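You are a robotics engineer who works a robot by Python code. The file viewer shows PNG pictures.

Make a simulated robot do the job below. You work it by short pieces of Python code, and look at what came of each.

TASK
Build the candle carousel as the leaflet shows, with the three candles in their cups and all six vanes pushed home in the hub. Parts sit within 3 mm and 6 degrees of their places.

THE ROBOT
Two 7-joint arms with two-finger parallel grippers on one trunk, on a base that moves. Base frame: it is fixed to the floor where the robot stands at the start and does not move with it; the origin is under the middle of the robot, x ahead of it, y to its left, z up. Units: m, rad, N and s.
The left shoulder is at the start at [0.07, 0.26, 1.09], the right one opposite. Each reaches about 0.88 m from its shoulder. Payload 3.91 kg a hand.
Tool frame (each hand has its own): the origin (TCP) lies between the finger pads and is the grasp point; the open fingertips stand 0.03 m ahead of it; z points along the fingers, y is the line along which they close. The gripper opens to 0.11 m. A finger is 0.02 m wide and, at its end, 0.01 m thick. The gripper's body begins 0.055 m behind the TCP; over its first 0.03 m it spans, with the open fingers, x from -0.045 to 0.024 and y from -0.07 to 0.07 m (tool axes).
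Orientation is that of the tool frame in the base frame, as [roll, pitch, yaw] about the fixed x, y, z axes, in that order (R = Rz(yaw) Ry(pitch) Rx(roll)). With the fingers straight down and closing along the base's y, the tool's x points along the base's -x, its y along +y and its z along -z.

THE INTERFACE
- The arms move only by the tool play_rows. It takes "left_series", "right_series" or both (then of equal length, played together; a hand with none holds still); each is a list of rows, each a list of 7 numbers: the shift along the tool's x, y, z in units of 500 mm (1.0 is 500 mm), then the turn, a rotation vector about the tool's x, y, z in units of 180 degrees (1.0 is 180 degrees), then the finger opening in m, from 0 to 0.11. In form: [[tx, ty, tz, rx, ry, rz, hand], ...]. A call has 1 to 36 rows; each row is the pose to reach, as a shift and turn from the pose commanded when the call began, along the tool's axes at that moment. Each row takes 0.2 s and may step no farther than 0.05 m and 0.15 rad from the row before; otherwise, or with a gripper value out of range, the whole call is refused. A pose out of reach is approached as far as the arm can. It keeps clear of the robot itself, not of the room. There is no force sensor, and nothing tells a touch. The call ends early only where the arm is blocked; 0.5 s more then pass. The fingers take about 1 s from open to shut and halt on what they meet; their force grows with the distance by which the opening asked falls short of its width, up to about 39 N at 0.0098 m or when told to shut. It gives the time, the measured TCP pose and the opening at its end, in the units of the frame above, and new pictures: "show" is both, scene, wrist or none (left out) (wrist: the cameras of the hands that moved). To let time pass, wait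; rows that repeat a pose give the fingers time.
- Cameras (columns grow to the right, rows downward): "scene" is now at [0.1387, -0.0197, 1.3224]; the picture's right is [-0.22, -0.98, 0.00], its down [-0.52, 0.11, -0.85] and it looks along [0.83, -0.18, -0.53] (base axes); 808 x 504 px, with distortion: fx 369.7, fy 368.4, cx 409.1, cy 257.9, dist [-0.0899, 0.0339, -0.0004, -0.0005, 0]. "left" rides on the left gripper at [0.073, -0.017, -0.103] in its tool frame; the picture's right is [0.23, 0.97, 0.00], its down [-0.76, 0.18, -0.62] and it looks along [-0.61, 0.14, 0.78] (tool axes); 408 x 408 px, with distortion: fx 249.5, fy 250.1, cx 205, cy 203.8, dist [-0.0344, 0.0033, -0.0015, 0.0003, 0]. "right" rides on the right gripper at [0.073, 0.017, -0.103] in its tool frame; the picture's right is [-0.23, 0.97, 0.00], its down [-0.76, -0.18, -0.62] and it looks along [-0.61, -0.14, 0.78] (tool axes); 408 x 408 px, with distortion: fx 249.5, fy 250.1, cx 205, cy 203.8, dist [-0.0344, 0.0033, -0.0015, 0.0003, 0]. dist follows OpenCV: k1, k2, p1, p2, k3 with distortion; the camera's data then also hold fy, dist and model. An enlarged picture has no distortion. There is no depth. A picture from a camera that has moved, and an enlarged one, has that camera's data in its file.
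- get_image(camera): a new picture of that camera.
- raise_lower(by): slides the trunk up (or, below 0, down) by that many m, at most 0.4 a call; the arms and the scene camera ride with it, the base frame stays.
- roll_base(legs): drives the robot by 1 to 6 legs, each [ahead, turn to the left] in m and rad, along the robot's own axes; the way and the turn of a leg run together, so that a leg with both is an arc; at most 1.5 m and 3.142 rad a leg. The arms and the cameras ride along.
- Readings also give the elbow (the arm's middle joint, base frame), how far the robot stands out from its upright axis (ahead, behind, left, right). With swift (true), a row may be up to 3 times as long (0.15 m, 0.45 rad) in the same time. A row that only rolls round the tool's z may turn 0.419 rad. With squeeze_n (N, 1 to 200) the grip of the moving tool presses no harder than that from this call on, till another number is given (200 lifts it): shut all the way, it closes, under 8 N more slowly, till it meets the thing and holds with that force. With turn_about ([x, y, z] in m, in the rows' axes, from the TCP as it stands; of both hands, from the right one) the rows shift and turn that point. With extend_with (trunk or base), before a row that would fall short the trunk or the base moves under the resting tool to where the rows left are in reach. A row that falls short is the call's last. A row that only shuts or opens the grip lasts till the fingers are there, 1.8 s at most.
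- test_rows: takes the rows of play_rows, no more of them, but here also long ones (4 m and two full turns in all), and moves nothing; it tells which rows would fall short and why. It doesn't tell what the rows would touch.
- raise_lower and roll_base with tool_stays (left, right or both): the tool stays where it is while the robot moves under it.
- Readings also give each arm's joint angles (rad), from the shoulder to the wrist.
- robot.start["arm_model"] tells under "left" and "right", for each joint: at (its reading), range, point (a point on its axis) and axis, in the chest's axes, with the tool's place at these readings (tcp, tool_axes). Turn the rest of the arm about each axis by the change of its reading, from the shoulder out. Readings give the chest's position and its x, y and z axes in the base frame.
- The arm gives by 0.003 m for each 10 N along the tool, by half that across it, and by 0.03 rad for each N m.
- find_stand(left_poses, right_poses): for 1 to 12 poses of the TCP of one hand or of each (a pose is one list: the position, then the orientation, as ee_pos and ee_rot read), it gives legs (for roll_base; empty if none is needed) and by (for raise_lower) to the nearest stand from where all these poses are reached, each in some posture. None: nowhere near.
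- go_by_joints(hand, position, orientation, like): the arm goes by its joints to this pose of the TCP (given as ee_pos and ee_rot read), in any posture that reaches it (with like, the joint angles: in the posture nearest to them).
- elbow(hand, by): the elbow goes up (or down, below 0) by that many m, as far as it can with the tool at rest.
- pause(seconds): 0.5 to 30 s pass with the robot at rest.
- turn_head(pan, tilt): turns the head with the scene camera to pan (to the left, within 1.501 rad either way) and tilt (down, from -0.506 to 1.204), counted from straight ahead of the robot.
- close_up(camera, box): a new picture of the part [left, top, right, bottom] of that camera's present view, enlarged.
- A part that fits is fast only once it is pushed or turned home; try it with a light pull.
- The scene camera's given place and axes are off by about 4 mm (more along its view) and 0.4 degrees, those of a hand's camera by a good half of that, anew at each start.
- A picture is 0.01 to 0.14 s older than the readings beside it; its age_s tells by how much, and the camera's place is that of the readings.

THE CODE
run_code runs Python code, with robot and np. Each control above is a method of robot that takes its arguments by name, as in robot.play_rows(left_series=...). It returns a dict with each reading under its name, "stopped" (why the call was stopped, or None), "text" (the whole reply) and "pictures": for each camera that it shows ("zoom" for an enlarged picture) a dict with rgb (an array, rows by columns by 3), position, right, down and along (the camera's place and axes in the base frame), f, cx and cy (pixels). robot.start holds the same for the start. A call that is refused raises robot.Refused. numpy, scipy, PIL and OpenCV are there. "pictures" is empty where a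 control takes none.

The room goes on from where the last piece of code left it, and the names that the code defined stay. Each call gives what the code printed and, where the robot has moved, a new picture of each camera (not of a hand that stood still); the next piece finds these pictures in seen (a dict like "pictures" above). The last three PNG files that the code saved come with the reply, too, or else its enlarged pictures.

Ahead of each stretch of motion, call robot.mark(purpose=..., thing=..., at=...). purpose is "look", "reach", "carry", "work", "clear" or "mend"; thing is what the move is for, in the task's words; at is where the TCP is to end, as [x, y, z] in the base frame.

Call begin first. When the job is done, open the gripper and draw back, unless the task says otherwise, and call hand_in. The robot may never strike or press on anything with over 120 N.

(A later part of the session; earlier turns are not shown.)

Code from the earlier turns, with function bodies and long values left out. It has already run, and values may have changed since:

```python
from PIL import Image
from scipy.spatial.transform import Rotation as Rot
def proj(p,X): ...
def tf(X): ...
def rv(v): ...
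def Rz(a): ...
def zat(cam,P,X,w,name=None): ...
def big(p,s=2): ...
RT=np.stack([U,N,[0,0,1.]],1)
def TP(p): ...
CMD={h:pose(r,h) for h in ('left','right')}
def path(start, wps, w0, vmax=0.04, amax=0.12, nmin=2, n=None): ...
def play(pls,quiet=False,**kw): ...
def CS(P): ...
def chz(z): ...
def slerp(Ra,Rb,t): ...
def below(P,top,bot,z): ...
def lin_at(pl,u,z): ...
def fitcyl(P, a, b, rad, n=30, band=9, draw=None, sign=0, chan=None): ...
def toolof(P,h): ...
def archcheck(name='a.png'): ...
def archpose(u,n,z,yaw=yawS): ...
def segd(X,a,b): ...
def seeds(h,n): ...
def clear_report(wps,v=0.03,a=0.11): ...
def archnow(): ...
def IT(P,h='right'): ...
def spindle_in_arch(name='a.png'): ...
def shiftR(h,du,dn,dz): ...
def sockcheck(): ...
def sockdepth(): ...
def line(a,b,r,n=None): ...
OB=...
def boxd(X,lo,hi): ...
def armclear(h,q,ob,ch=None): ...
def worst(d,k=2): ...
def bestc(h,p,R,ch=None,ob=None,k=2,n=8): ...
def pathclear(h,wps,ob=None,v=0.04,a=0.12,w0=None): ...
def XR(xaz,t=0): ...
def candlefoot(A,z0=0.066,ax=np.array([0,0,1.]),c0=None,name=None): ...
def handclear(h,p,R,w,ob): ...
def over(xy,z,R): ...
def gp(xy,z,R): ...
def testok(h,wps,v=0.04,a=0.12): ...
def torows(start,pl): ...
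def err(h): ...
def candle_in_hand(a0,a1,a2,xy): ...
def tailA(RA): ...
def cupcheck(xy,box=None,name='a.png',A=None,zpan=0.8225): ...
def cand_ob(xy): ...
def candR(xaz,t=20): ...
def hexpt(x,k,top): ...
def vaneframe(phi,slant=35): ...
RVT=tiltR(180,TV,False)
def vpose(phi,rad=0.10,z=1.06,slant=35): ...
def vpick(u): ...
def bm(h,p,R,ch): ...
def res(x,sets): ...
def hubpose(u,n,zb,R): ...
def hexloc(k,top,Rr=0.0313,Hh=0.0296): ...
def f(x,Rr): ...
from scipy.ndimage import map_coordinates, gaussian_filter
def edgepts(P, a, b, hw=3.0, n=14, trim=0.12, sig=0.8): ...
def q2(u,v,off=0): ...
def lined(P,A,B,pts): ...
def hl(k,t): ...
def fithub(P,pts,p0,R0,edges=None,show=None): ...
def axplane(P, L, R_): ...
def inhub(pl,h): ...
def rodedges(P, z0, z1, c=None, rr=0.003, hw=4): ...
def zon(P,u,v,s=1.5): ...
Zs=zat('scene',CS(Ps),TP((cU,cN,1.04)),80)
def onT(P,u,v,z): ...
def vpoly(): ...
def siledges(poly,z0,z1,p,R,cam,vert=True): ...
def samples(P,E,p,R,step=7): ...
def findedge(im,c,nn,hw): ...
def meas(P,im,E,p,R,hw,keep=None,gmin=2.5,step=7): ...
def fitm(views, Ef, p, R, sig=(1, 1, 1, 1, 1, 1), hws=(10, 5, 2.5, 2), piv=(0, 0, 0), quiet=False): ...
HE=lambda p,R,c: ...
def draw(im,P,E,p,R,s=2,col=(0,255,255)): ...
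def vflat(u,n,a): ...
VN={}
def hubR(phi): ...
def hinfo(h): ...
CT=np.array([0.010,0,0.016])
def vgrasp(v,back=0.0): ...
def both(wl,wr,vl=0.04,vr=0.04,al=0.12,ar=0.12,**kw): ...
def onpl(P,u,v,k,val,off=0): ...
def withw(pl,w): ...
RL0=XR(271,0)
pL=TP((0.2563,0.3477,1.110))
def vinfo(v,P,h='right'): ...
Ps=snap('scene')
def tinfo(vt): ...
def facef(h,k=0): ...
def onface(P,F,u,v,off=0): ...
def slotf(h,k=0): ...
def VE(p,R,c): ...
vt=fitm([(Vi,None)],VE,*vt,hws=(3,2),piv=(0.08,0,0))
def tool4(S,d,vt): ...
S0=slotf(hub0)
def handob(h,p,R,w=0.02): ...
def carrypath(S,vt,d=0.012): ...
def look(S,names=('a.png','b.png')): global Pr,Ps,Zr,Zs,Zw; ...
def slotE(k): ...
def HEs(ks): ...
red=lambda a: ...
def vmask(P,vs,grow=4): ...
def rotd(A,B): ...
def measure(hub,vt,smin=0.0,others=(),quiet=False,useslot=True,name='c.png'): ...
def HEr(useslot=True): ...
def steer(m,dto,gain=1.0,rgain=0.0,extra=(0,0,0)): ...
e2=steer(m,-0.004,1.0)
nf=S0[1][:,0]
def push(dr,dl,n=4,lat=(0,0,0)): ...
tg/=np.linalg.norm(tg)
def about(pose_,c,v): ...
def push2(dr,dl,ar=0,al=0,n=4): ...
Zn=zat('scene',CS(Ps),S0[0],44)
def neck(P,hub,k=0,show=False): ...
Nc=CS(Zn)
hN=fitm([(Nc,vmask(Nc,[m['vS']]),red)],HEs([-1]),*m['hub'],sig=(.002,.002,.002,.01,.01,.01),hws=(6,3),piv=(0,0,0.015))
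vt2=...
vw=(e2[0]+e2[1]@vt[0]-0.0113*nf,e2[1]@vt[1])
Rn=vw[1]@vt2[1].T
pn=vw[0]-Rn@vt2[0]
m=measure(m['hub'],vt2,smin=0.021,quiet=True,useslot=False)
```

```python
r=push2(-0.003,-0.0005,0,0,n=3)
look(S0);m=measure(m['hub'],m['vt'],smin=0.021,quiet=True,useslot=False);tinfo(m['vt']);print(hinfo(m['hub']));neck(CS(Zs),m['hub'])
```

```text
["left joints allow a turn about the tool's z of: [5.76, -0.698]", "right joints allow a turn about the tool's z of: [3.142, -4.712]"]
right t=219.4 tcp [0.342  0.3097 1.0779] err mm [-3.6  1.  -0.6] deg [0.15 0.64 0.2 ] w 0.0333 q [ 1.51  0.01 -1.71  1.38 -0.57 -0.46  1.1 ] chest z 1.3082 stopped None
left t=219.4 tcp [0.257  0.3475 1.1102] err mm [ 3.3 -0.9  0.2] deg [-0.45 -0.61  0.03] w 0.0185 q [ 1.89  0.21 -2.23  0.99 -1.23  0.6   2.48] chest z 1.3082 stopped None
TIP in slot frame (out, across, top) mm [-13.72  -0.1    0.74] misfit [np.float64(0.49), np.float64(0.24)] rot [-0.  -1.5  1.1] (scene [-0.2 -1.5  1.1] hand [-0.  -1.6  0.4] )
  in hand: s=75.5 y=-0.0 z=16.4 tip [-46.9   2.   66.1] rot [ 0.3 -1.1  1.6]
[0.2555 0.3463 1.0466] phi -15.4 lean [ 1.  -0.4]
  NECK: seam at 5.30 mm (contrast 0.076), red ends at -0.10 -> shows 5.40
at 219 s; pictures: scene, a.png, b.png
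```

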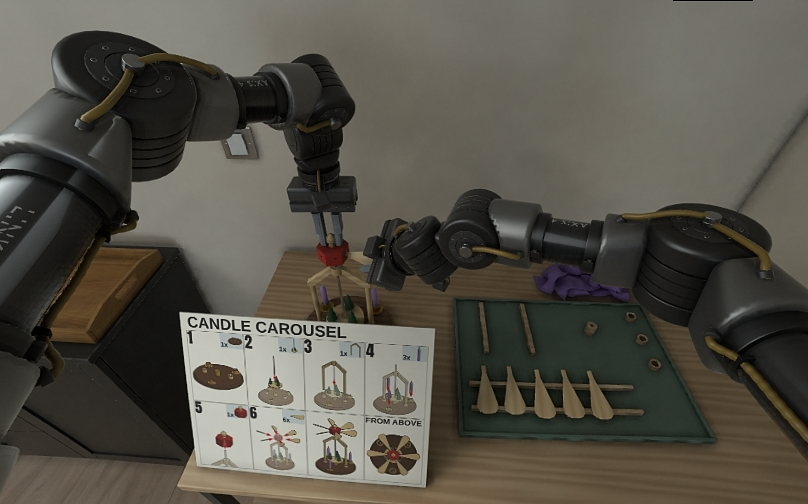

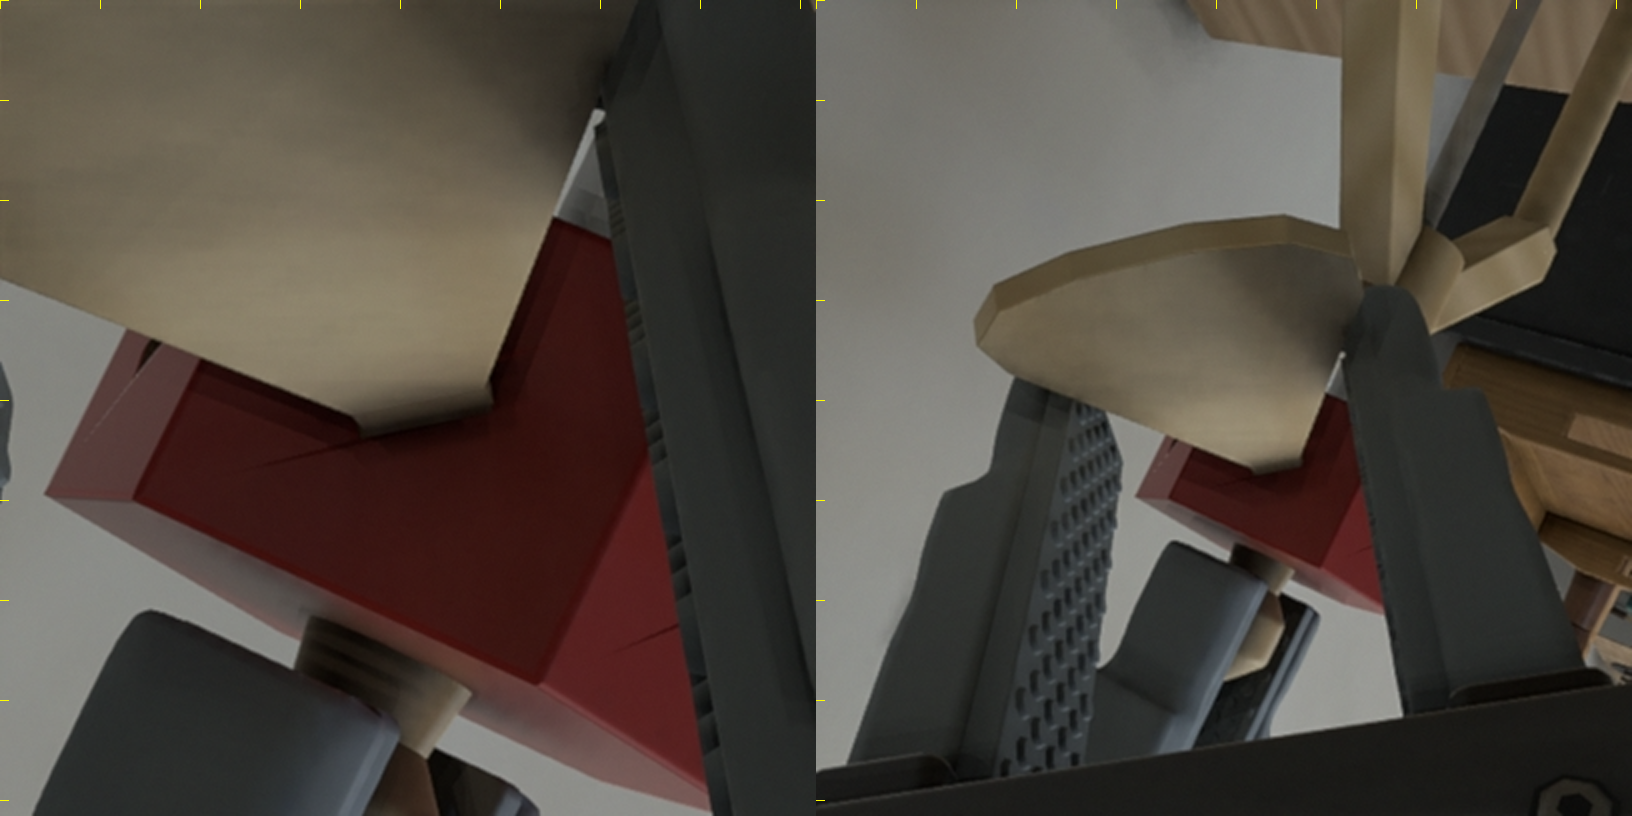

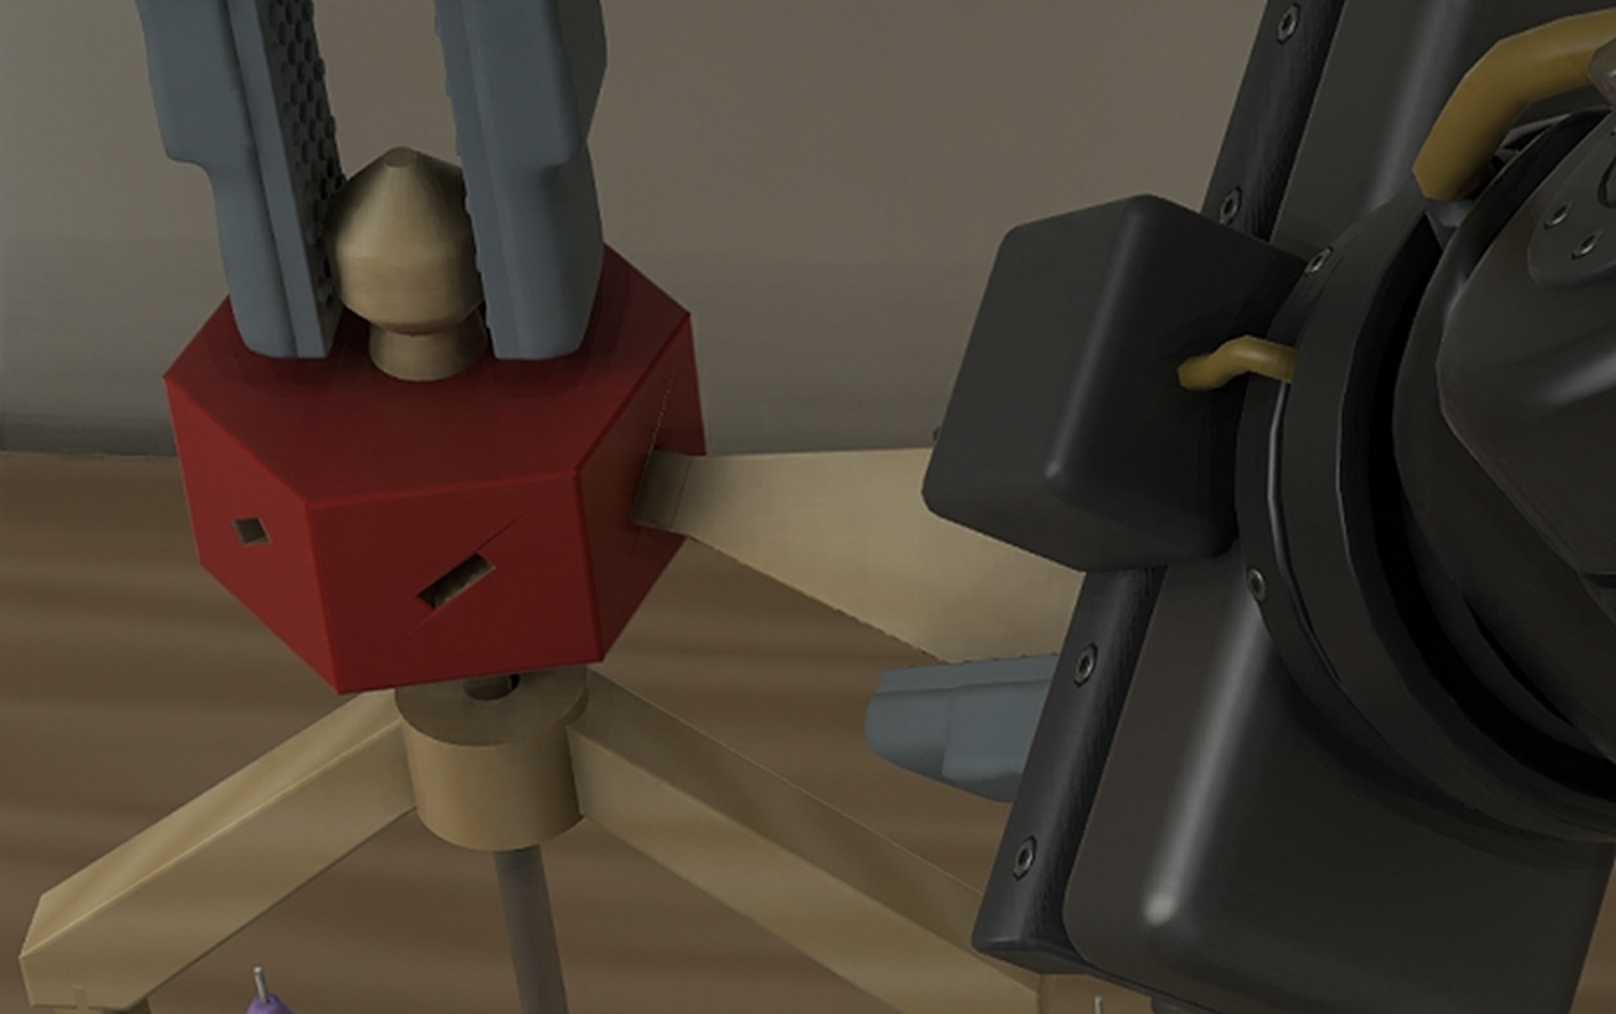

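```python
pr,Rr=CMD['right'];pr=pr-0.0036*nf
vw=(pr+Rr@m['vt'][0],Rr@m['vt'][1])
vt3=(np.array([0.010,0,0.014])-0.099*RVT[:,0],RVT.copy())
Rg=S0[1]@RVT;mouth=vw[0]+0.015*vw[1][:,0];pg=mouth-0.015*nf-Rg@vt3[0]
print(np.round(S0[1].T@(pg-pr)*1e3,1),np.round(rotd(Rr,Rg),1))
robot.mark(purpose='work',thing='first vane',at=list(map(float,pg)))
rr=[(pr,Rr,0.0),(pr,Rr,0.052),(pr,Rr,0.052)]+path((pr,Rr),[(pg,Rg,0.052)],0.052,n=3)
r=play({'right':rr,'left':[(pL+0.0005*nf,RL0,0.0)]})
look(S0);vi=(vt3[0].copy(),vt3[1].copy())
vi=fitm([(IT(Zw),lambda X,Xw,c:X[:,0]>0.021)],VE,*vi,sig=(.002,.003,.003,.02,.02,.02),hws=(16,10,6,3),piv=(0.08,0,0))
m=measure(m['hub'],vi,smin=0.021,quiet=True,useslot=False);tinfo(m['vt']);print(hinfo(m['hub']));neck(CS(Zs),m['hub'])
```

```text
[22.   0.4 -3.3] [-1.  -0.2 -1.7]
["left joints allow a turn about the tool's z of: [5.76, -0.524]", "right joints allow a turn about the tool's z of: [3.142, -4.712]"]
right t=221.3 tcp [0.3638 0.306  1.0756] err mm [-0.1 -0.  -0.5] deg [0.16 0.31 0.06] w 0.0524 q [ 1.51  0.07 -1.73  1.43 -0.56 -0.44  1.06] chest z 1.3147 stopped None
left t=221.3 tcp [0.257  0.3476 1.1102] err mm [0.3 0.  0.2] deg [-0.17  0.02  0.37] w 0.0185 q [ 1.88  0.2  -2.23  0.99 -1.23  0.58  2.48] chest z 1.3147 stopped None
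  fit n=46 inl=46 mad=0.10 moved [-0.9 -0.   1.4] [-0.6 -1.3  0.7]
TIP in slot frame (out, across, top) mm [-13.93  -0.57  -0.54] misfit [np.float64(0.07), np.float64(0.03)] rot [-0.4 -2.3  1.9] (scene [-0.4 -2.3  1.9] hand [-0.4 -2.3  1.6] )
  in hand: s=101.6 y=-0.2 z=11.5 tip [-66.3   1.1  78.5] rot [-0.6 -1.3  0.7]
[0.255  0.3467 1.0464] phi -15.2 lean [ 1.6 -0.4]
  NECK: seam at 5.40 mm (contrast 0.074), red ends at -0.05 -> shows 5.45
at 221 s; pictures: scene, right, a.png, b.png
```

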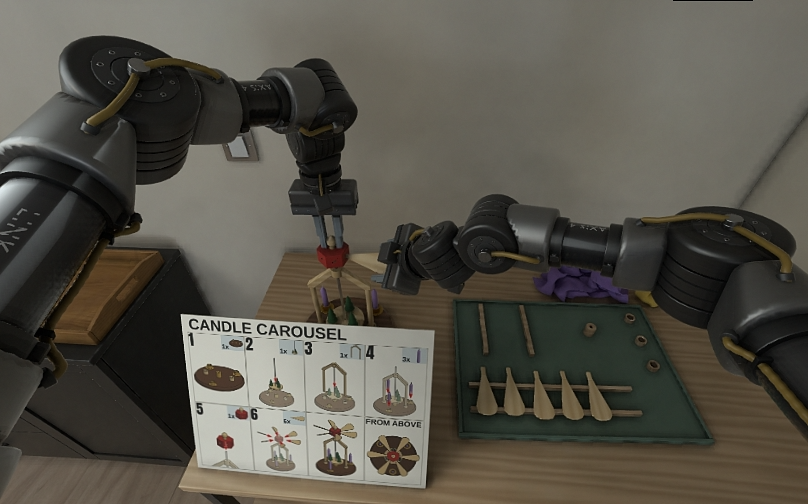

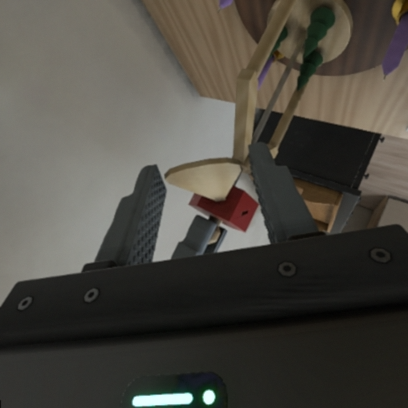

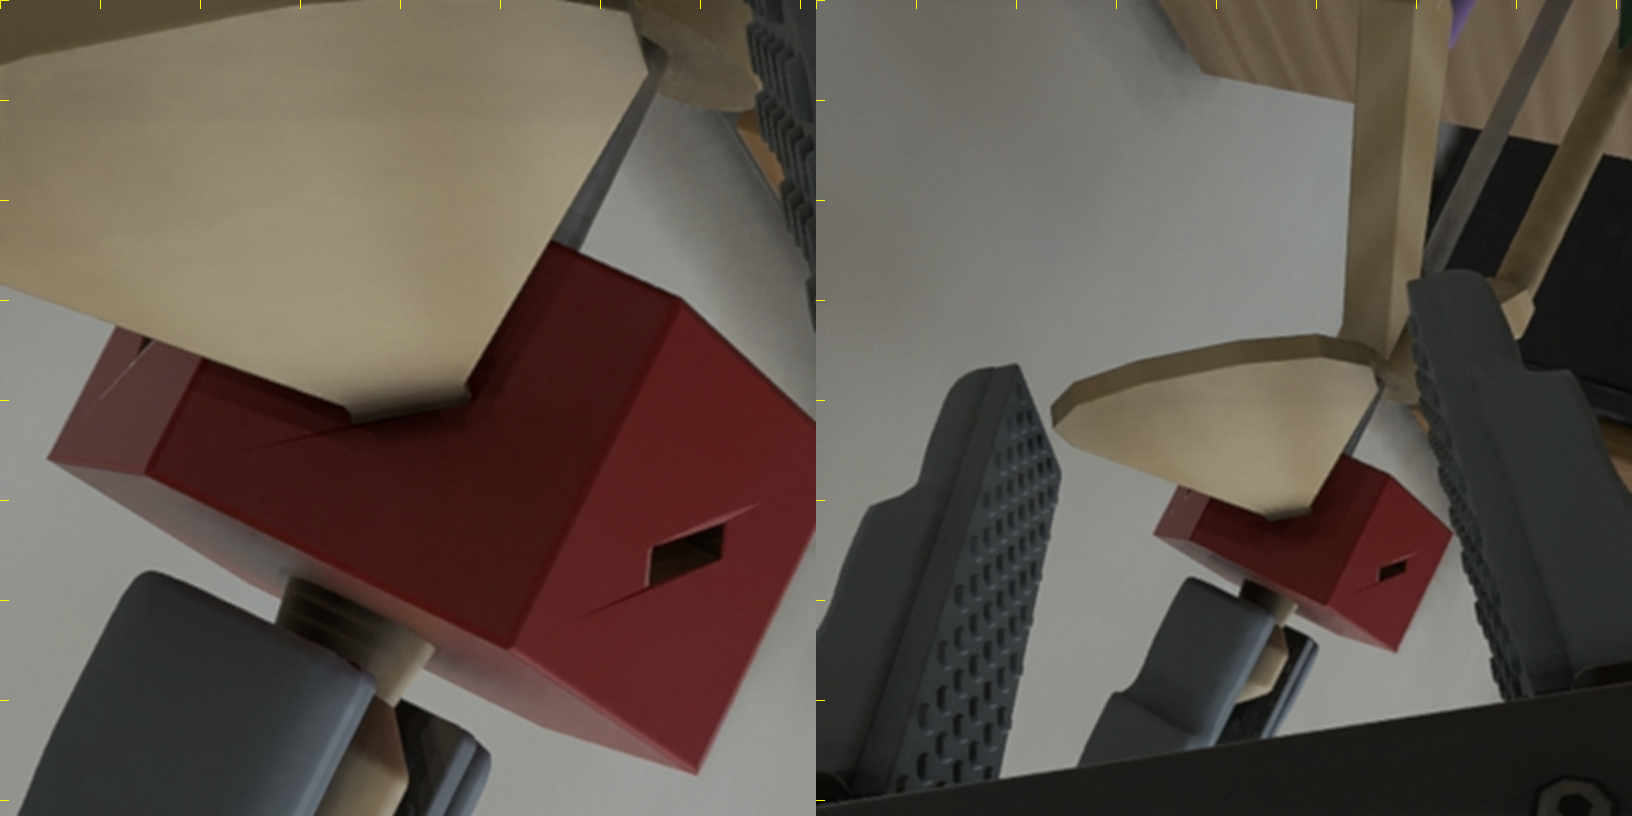

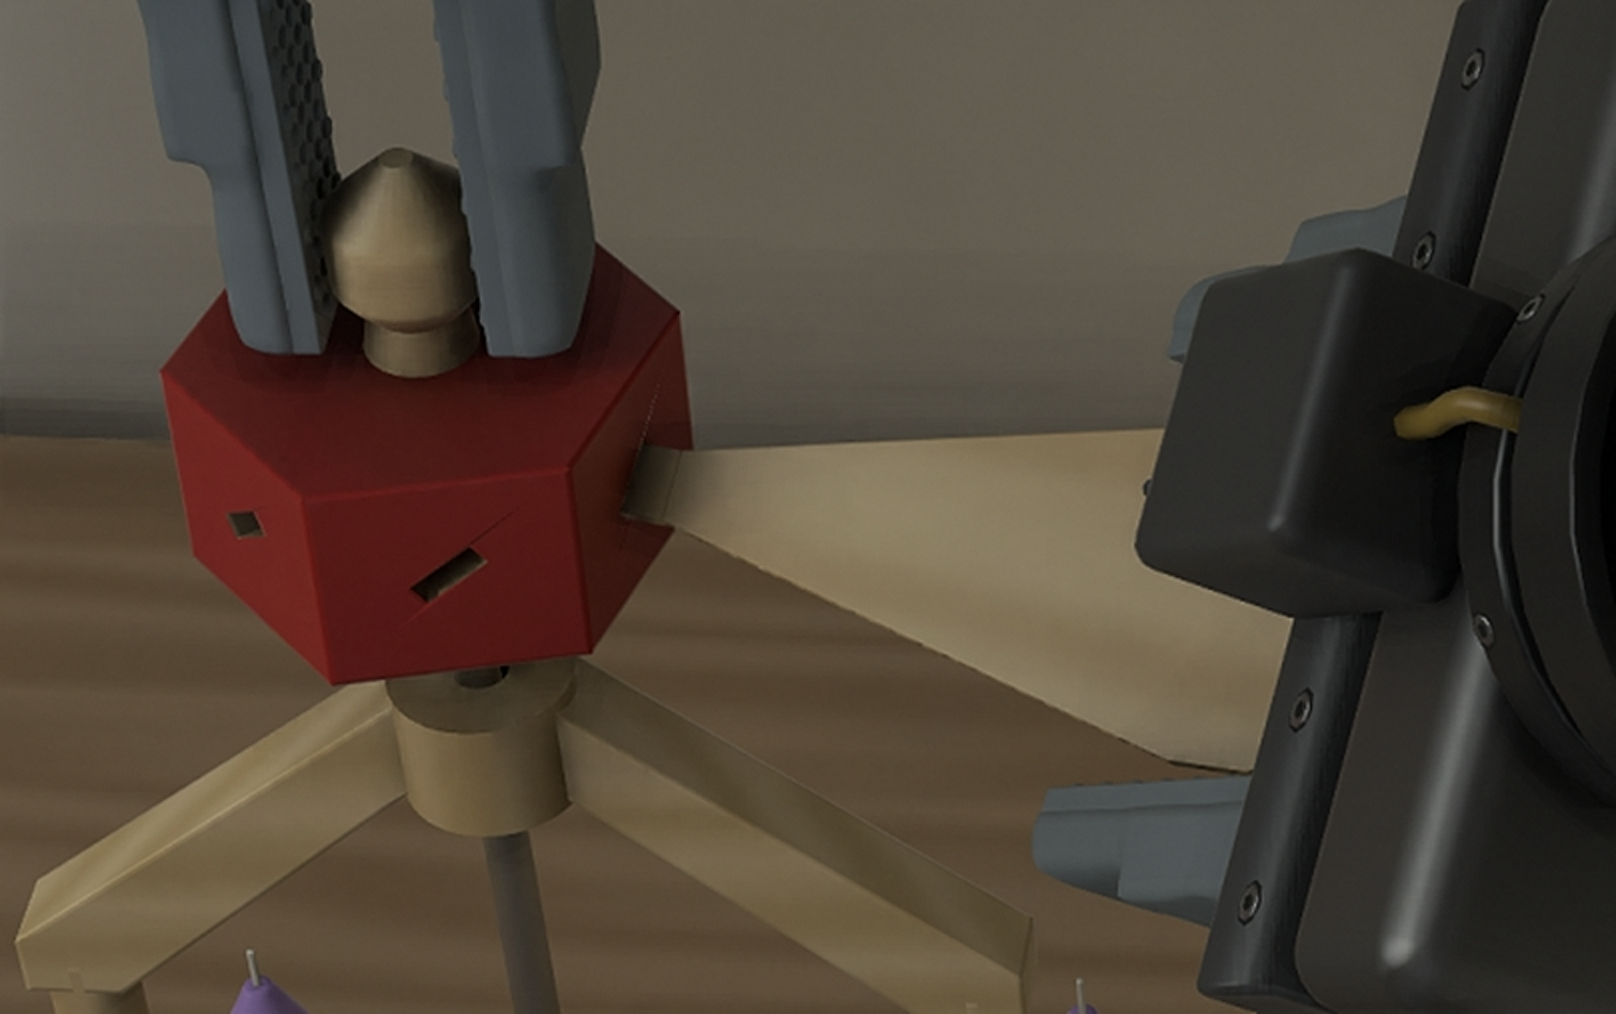

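```python
def piv(m): return CMD['right'][0]+CMD['right'][1]@(m['vt'][0]+0.0075*m['vt'][1][:,0])
g0=CMD['right']
e=about(g0,piv(m),m['S'][1]@(-np.radians(m['rot'])*np.array([0.5,1,1])));e=about(e,S0[0]-0.027*nf,tg*np.radians(0.8))
eR=(e[0]-0.008*nf,e[1]);eL=(pL+0.0085*nf,RL0)
print(np.round(RT.T@(e[0]-g0[0])*1e3,1))
r=play({'right':[(*g0,0.0)]*3+path(g0,[(*eR,0.0)],0.0,n=5),'left':[(*CMD['left'],0.0)]*3+path(CMD['left'],[(*eL,0.0)],0.0,n=5)})
look(S0);m=measure(m['hub'],m['vt'],smin=0.021,quiet=True,useslot=False);tinfo(m['vt']);print(hinfo(m['hub']));neck(CS(Zs),m['hub'])
```

```text
[ 0.6 -0.6 -6.6]
["left joints allow a turn about the tool's z of: [5.76, -0.524]", "right joints allow a turn about the tool's z of: [3.142, -4.712]"]
right t=223.6 tcp [0.3644 0.3065 1.0685] err mm [ 7.6 -1.  -1. ] deg [-0.12 -0.63 -0.37] w 0.0407 q [ 1.48  0.09 -1.74  1.44 -0.49 -0.46  1.04] chest z 1.3147 stopped None
left t=223.6 tcp [0.2587 0.3477 1.1091] err mm [-5.8  2.2 -0.9] deg [0.25 1.53 0.6 ] w 0.0185 q [ 1.88  0.19 -2.24  0.98 -1.24  0.56  2.49] chest z 1.3147 stopped None
TIP in slot frame (out, across, top) mm [-14.5   -0.39  -0.43] misfit [np.float64(0.12), np.float64(0.06)] rot [-0.6 -1.3  0.3] (scene [-0.5 -1.3  0.3] hand [-0.6 -1.3  0. ] )
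  in hand: s=101.6 y=-0.1 z=11.6 tip [-67.2   1.3  77.7] rot [-0.6 -0.6  0.8]
[0.2548 0.3473 1.0467] phi -14.8 lean [ 3.  -1.1]
  NECK: seam at 5.05 mm (contrast 0.081), red ends at -0.00 -> shows 5.05
at 224 s; pictures: scene, right, a.png, b.png
```

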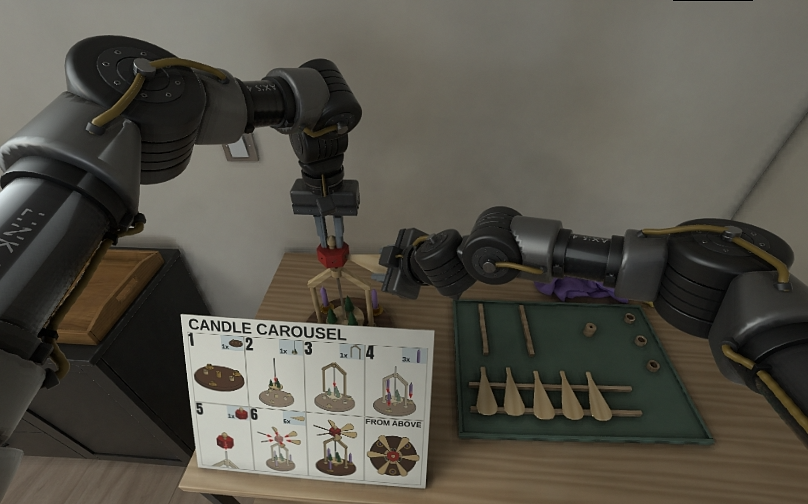

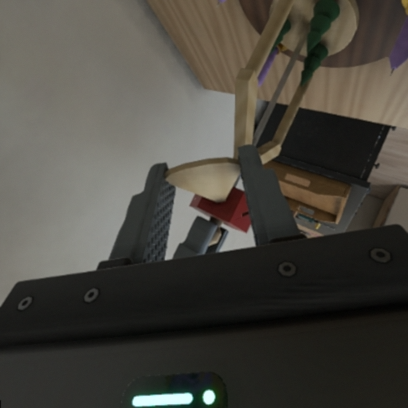

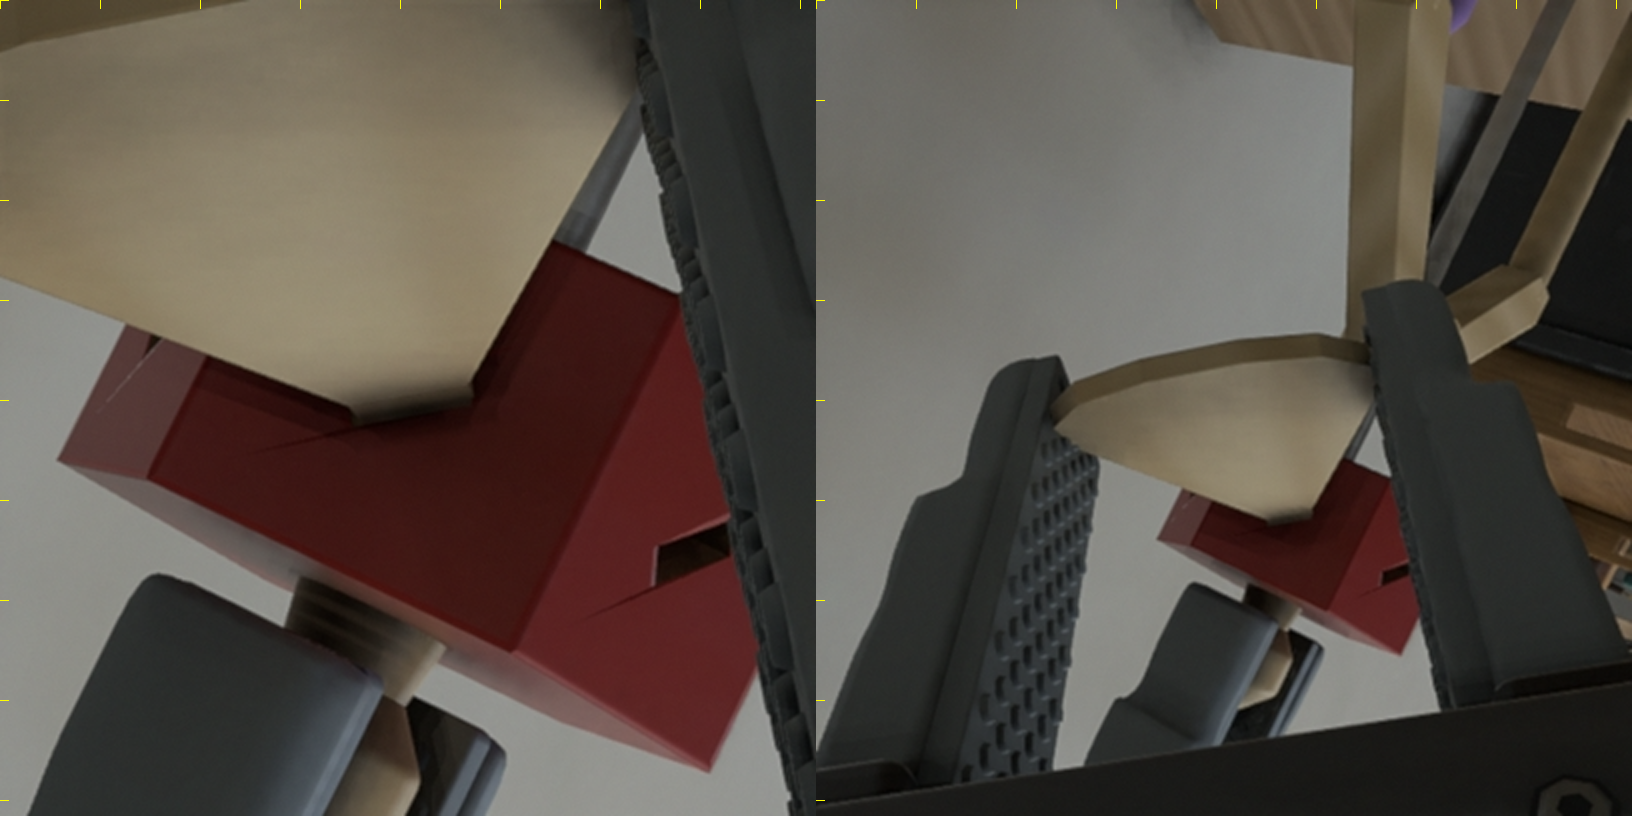

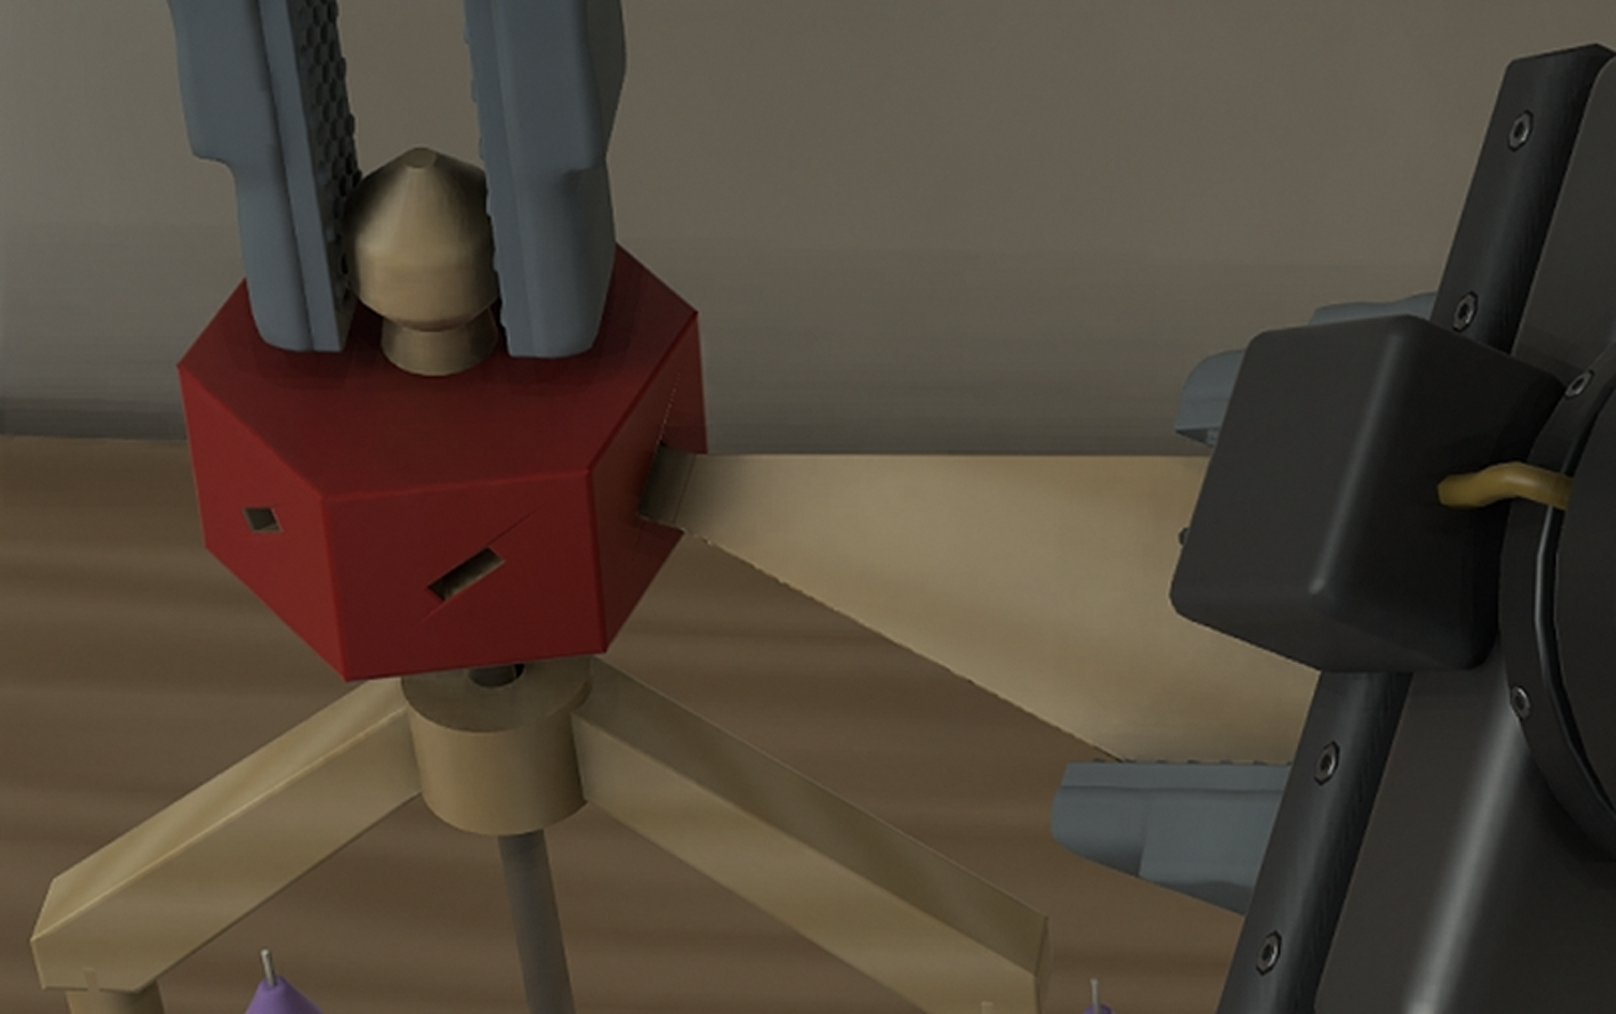

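```python
r=push2(-0.0082,-0.0080,0,0,n=3)
look(S0);m=measure(m['hub'],m['vt'],smin=0.021,quiet=True,useslot=False);tinfo(m['vt']);print(hinfo(m['hub']));neck(CS(Zs),m['hub'])
```

```text
["left joints allow a turn about the tool's z of: [5.76, -0.524]", "right joints allow a turn about the tool's z of: [3.142, -4.538]"]
right t=224.4 tcp [0.365  0.3049 1.0691] err mm [ 0.3 -0.5 -0.4] deg [ 0.11 -0.12 -0.31] w 0.0407 q [ 1.47  0.1  -1.73  1.45 -0.48 -0.46  1.03] chest z 1.3147 stopped None
left t=224.4 tcp [0.2572 0.3463 1.1085] err mm [ 0.4 -1.2 -1.5] deg [-0.12  0.38  0.08] w 0.0185 q [ 1.88  0.2  -2.23  0.99 -1.24  0.58  2.48] chest z 1.3147 stopped None
TIP in slot frame (out, across, top) mm [-14.57  -0.36  -0.33] misfit [np.float64(0.02), np.float64(0.01)] rot [-0.8 -0.1  0.1] (scene [-0.8 -0.1  0.1] hand [-0.8 -0.2 -0.2] )
  in hand: s=101.7 y=-0.1 z=11.4 tip [-66.6   1.3  78.3] rot [-0.6 -1.1  0.8]
[0.2549 0.3466 1.0466] phi -15.3 lean [ 2.1 -1. ]
  NECK: seam at 5.20 mm (contrast 0.084), red ends at -0.05 -> shows 5.25
at 224 s; pictures: scene, a.png, b.png
```

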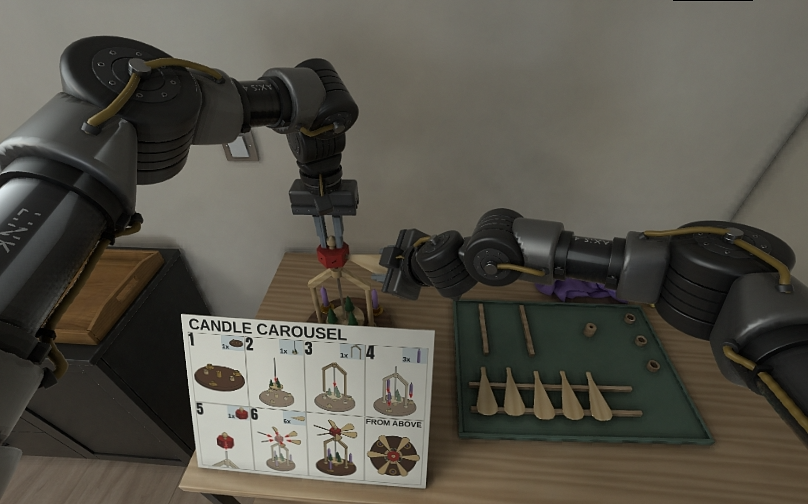

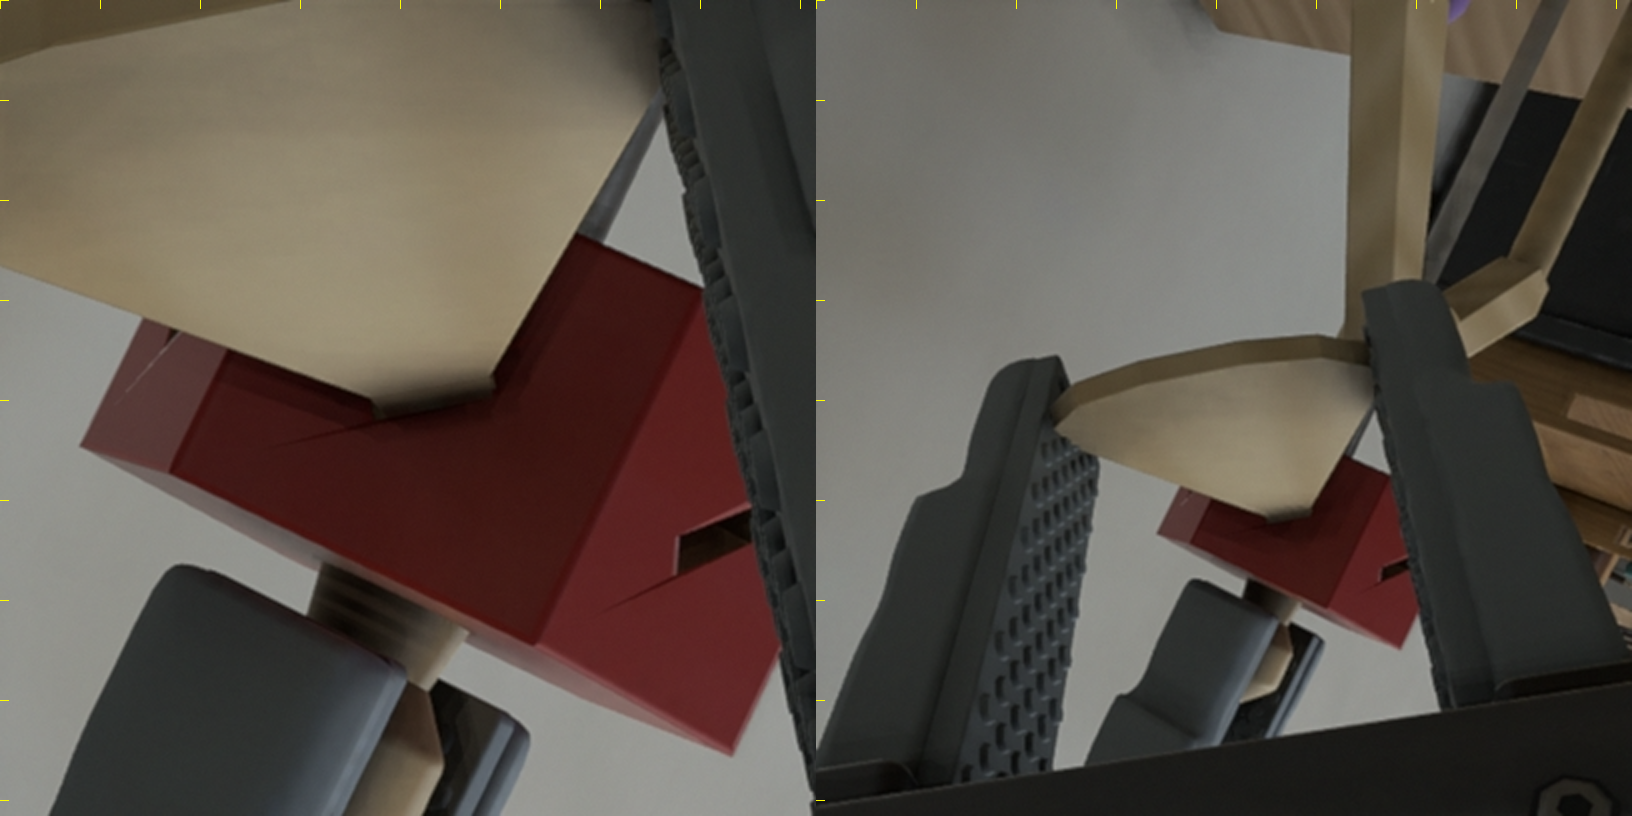

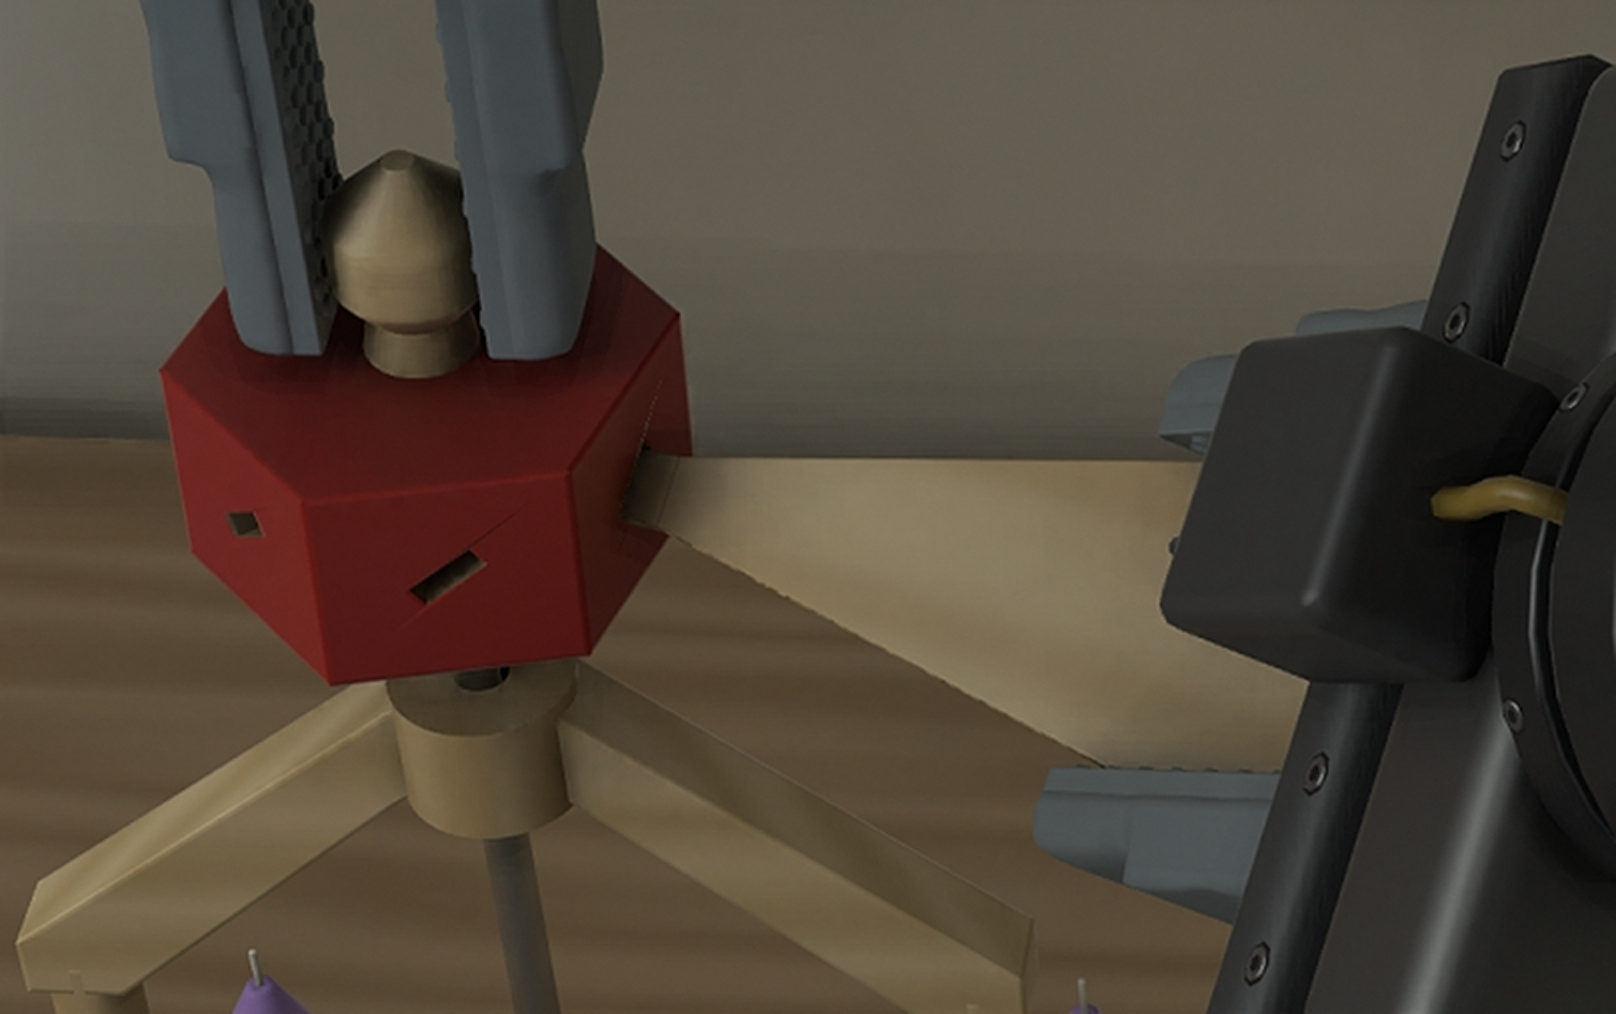

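```python
HUBN=(TP((0.2562,0.3473,1.0467)),rv(RT@np.radians([0.4,0,0]))@hubR(-15.0));print(hinfo(HUBN))
def leftturn(hub,n=8,k=1):
    # left pose that sets the hub upright on its axis with the next face toward the right hand
    pl_,Rl=CMD['left'];Hn_=(HUBN[0],HUBN[1]@Rz(np.radians(-60*k)))
    Q=Hn_[1]@hub[1].T;c0=hub[0]+0.01*hub[1][:,2];c1=Hn_[0]+0.01*Hn_[1][:,2];c1[2]=c0[2]
    t=np.r_[0,np.cumsum(np.minimum(1,np.minimum(np.arange(n)+.5,n-np.arange(n)-.5)/2+.1))];t=t[1:]/t[-1];v=Rot.from_matrix(Q).as_rotvec()
    return [(c0+(c1-c0)*s+rv(v*s)@(pl_-c0),rv(v*s)@Rl,0.0) for s in t]
def vcmd(k,sg):
    v=VN[k];R=v[1]@RVT;return v[0]+sg*v[1][:,0]+RT@np.array([-0.0016,-0.0031,0.0002])-R@CT,R
def fetchrows(k,sg,out=0.05,wo=0.046):
    p0,R0=CMD['right'];g=vcmd(k,sg);pre=g[0]-0.035*g[1][:,2];a=p0+out*nf+np.array([0,0,0.004])
    b=p0+(out+0.075)*nf+RT@np.array([0,0.012,-0.004]);tp=tf(pre)
    mid=TP((0.3*tf(b)[0]+0.7*tp[0]+0.01,0.165,0.965))
    w=[(a,R0),(b,slerp(R0,g[1],0.1)),(mid,slerp(R0,g[1],0.8)),(pre+np.array([0,0,0.012]),g[1]),(g[0]-0.02*g[1][:,2],g[1])]
    pl=path((p0,R0),w,0,0.04)[:-1]
    pl+= [(g[0]-d*g[1][:,2],g[1],0) for d in (0.017,0.009,0.003,0)]
    return [(p0,R0,0.051)]*2+withw(pl[:5],0.051)+withw(pl[5:],wo),g
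def rowsclear(pl,ob=None):
    d={}
    for i,(p,R,w) in enumerate(pl):
        for k,x in handclear('right',p,R,max(w,0.012),ob or OB).items():
            if k not in d or x<d[k][0]: d[k]=(x,i)
    print('clear:',[(k,round(d[k][0]*1e3),d[k][1]) for k in sorted(d,key=lambda k:d[k][0])[:3]],'of',len(pl))
rr,g=fetchrows(2,0.082);ll=[(*CMD['left'],0.0)]*6+leftturn(m['hub'],n=11)
print(np.array([np.r_[tf(p),(p-S0[0])@nf] for p,R,w in rr]).round(3));rowsclear(rr)
n_=max(len(rr),len(ll));pad=lambda l,n:l+[l[-1]]*(n-len(l))
print(robot.test_rows(right_series=torows(CMD['right'],pad(rr,n_)),left_series=torows(CMD['left'],pad(ll,n_)))['text'])
print(tf(ll[-1][0]),np.degrees(RT.T@ll[-1][1][:,2]))
```

```text
[0.2562 0.3473 1.0467] phi -15.0 lean [-0.  -0.4]
[[0.365 0.305 1.07  0.089]
 [0.365 0.305 1.07  0.089]
 [0.377 0.301 1.071 0.102]
 [0.407 0.294 1.073 0.133]
 [0.444 0.29  1.072 0.17 ]
 [0.48  0.286 1.066 0.205]
 [0.51  0.277 1.061 0.236]
 [0.537 0.265 1.053 0.266]
 [0.564 0.251 1.045 0.295]
 [0.589 0.237 1.035 0.323]
 [0.614 0.222 1.024 0.351]
 [0.638 0.207 1.012 0.378]
 [0.662 0.192 0.998 0.406]
 [0.687 0.179 0.983 0.432]
 [0.711 0.167 0.968 0.459]
 [0.739 0.155 0.949 0.49 ]
 [0.77  0.142 0.924 0.522]
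 [0.794 0.135 0.896 0.547]
 [0.801 0.14  0.87  0.553]
 [0.8   0.148 0.855 0.55 ]
 [0.8   0.153 0.849 0.549]
 [0.8   0.157 0.845 0.548]
 [0.8   0.159 0.842 0.547]]
clear: [('leaflet/body', 24, 3), ('arch/fing', 73, 0), ('spindle/fing', 87, 0)] of 23
every row is in reach
[0.2578 0.3483 1.11  ] [  0.1399  -1.9052 -57.2639]
at 224 s; pictures: scene
```

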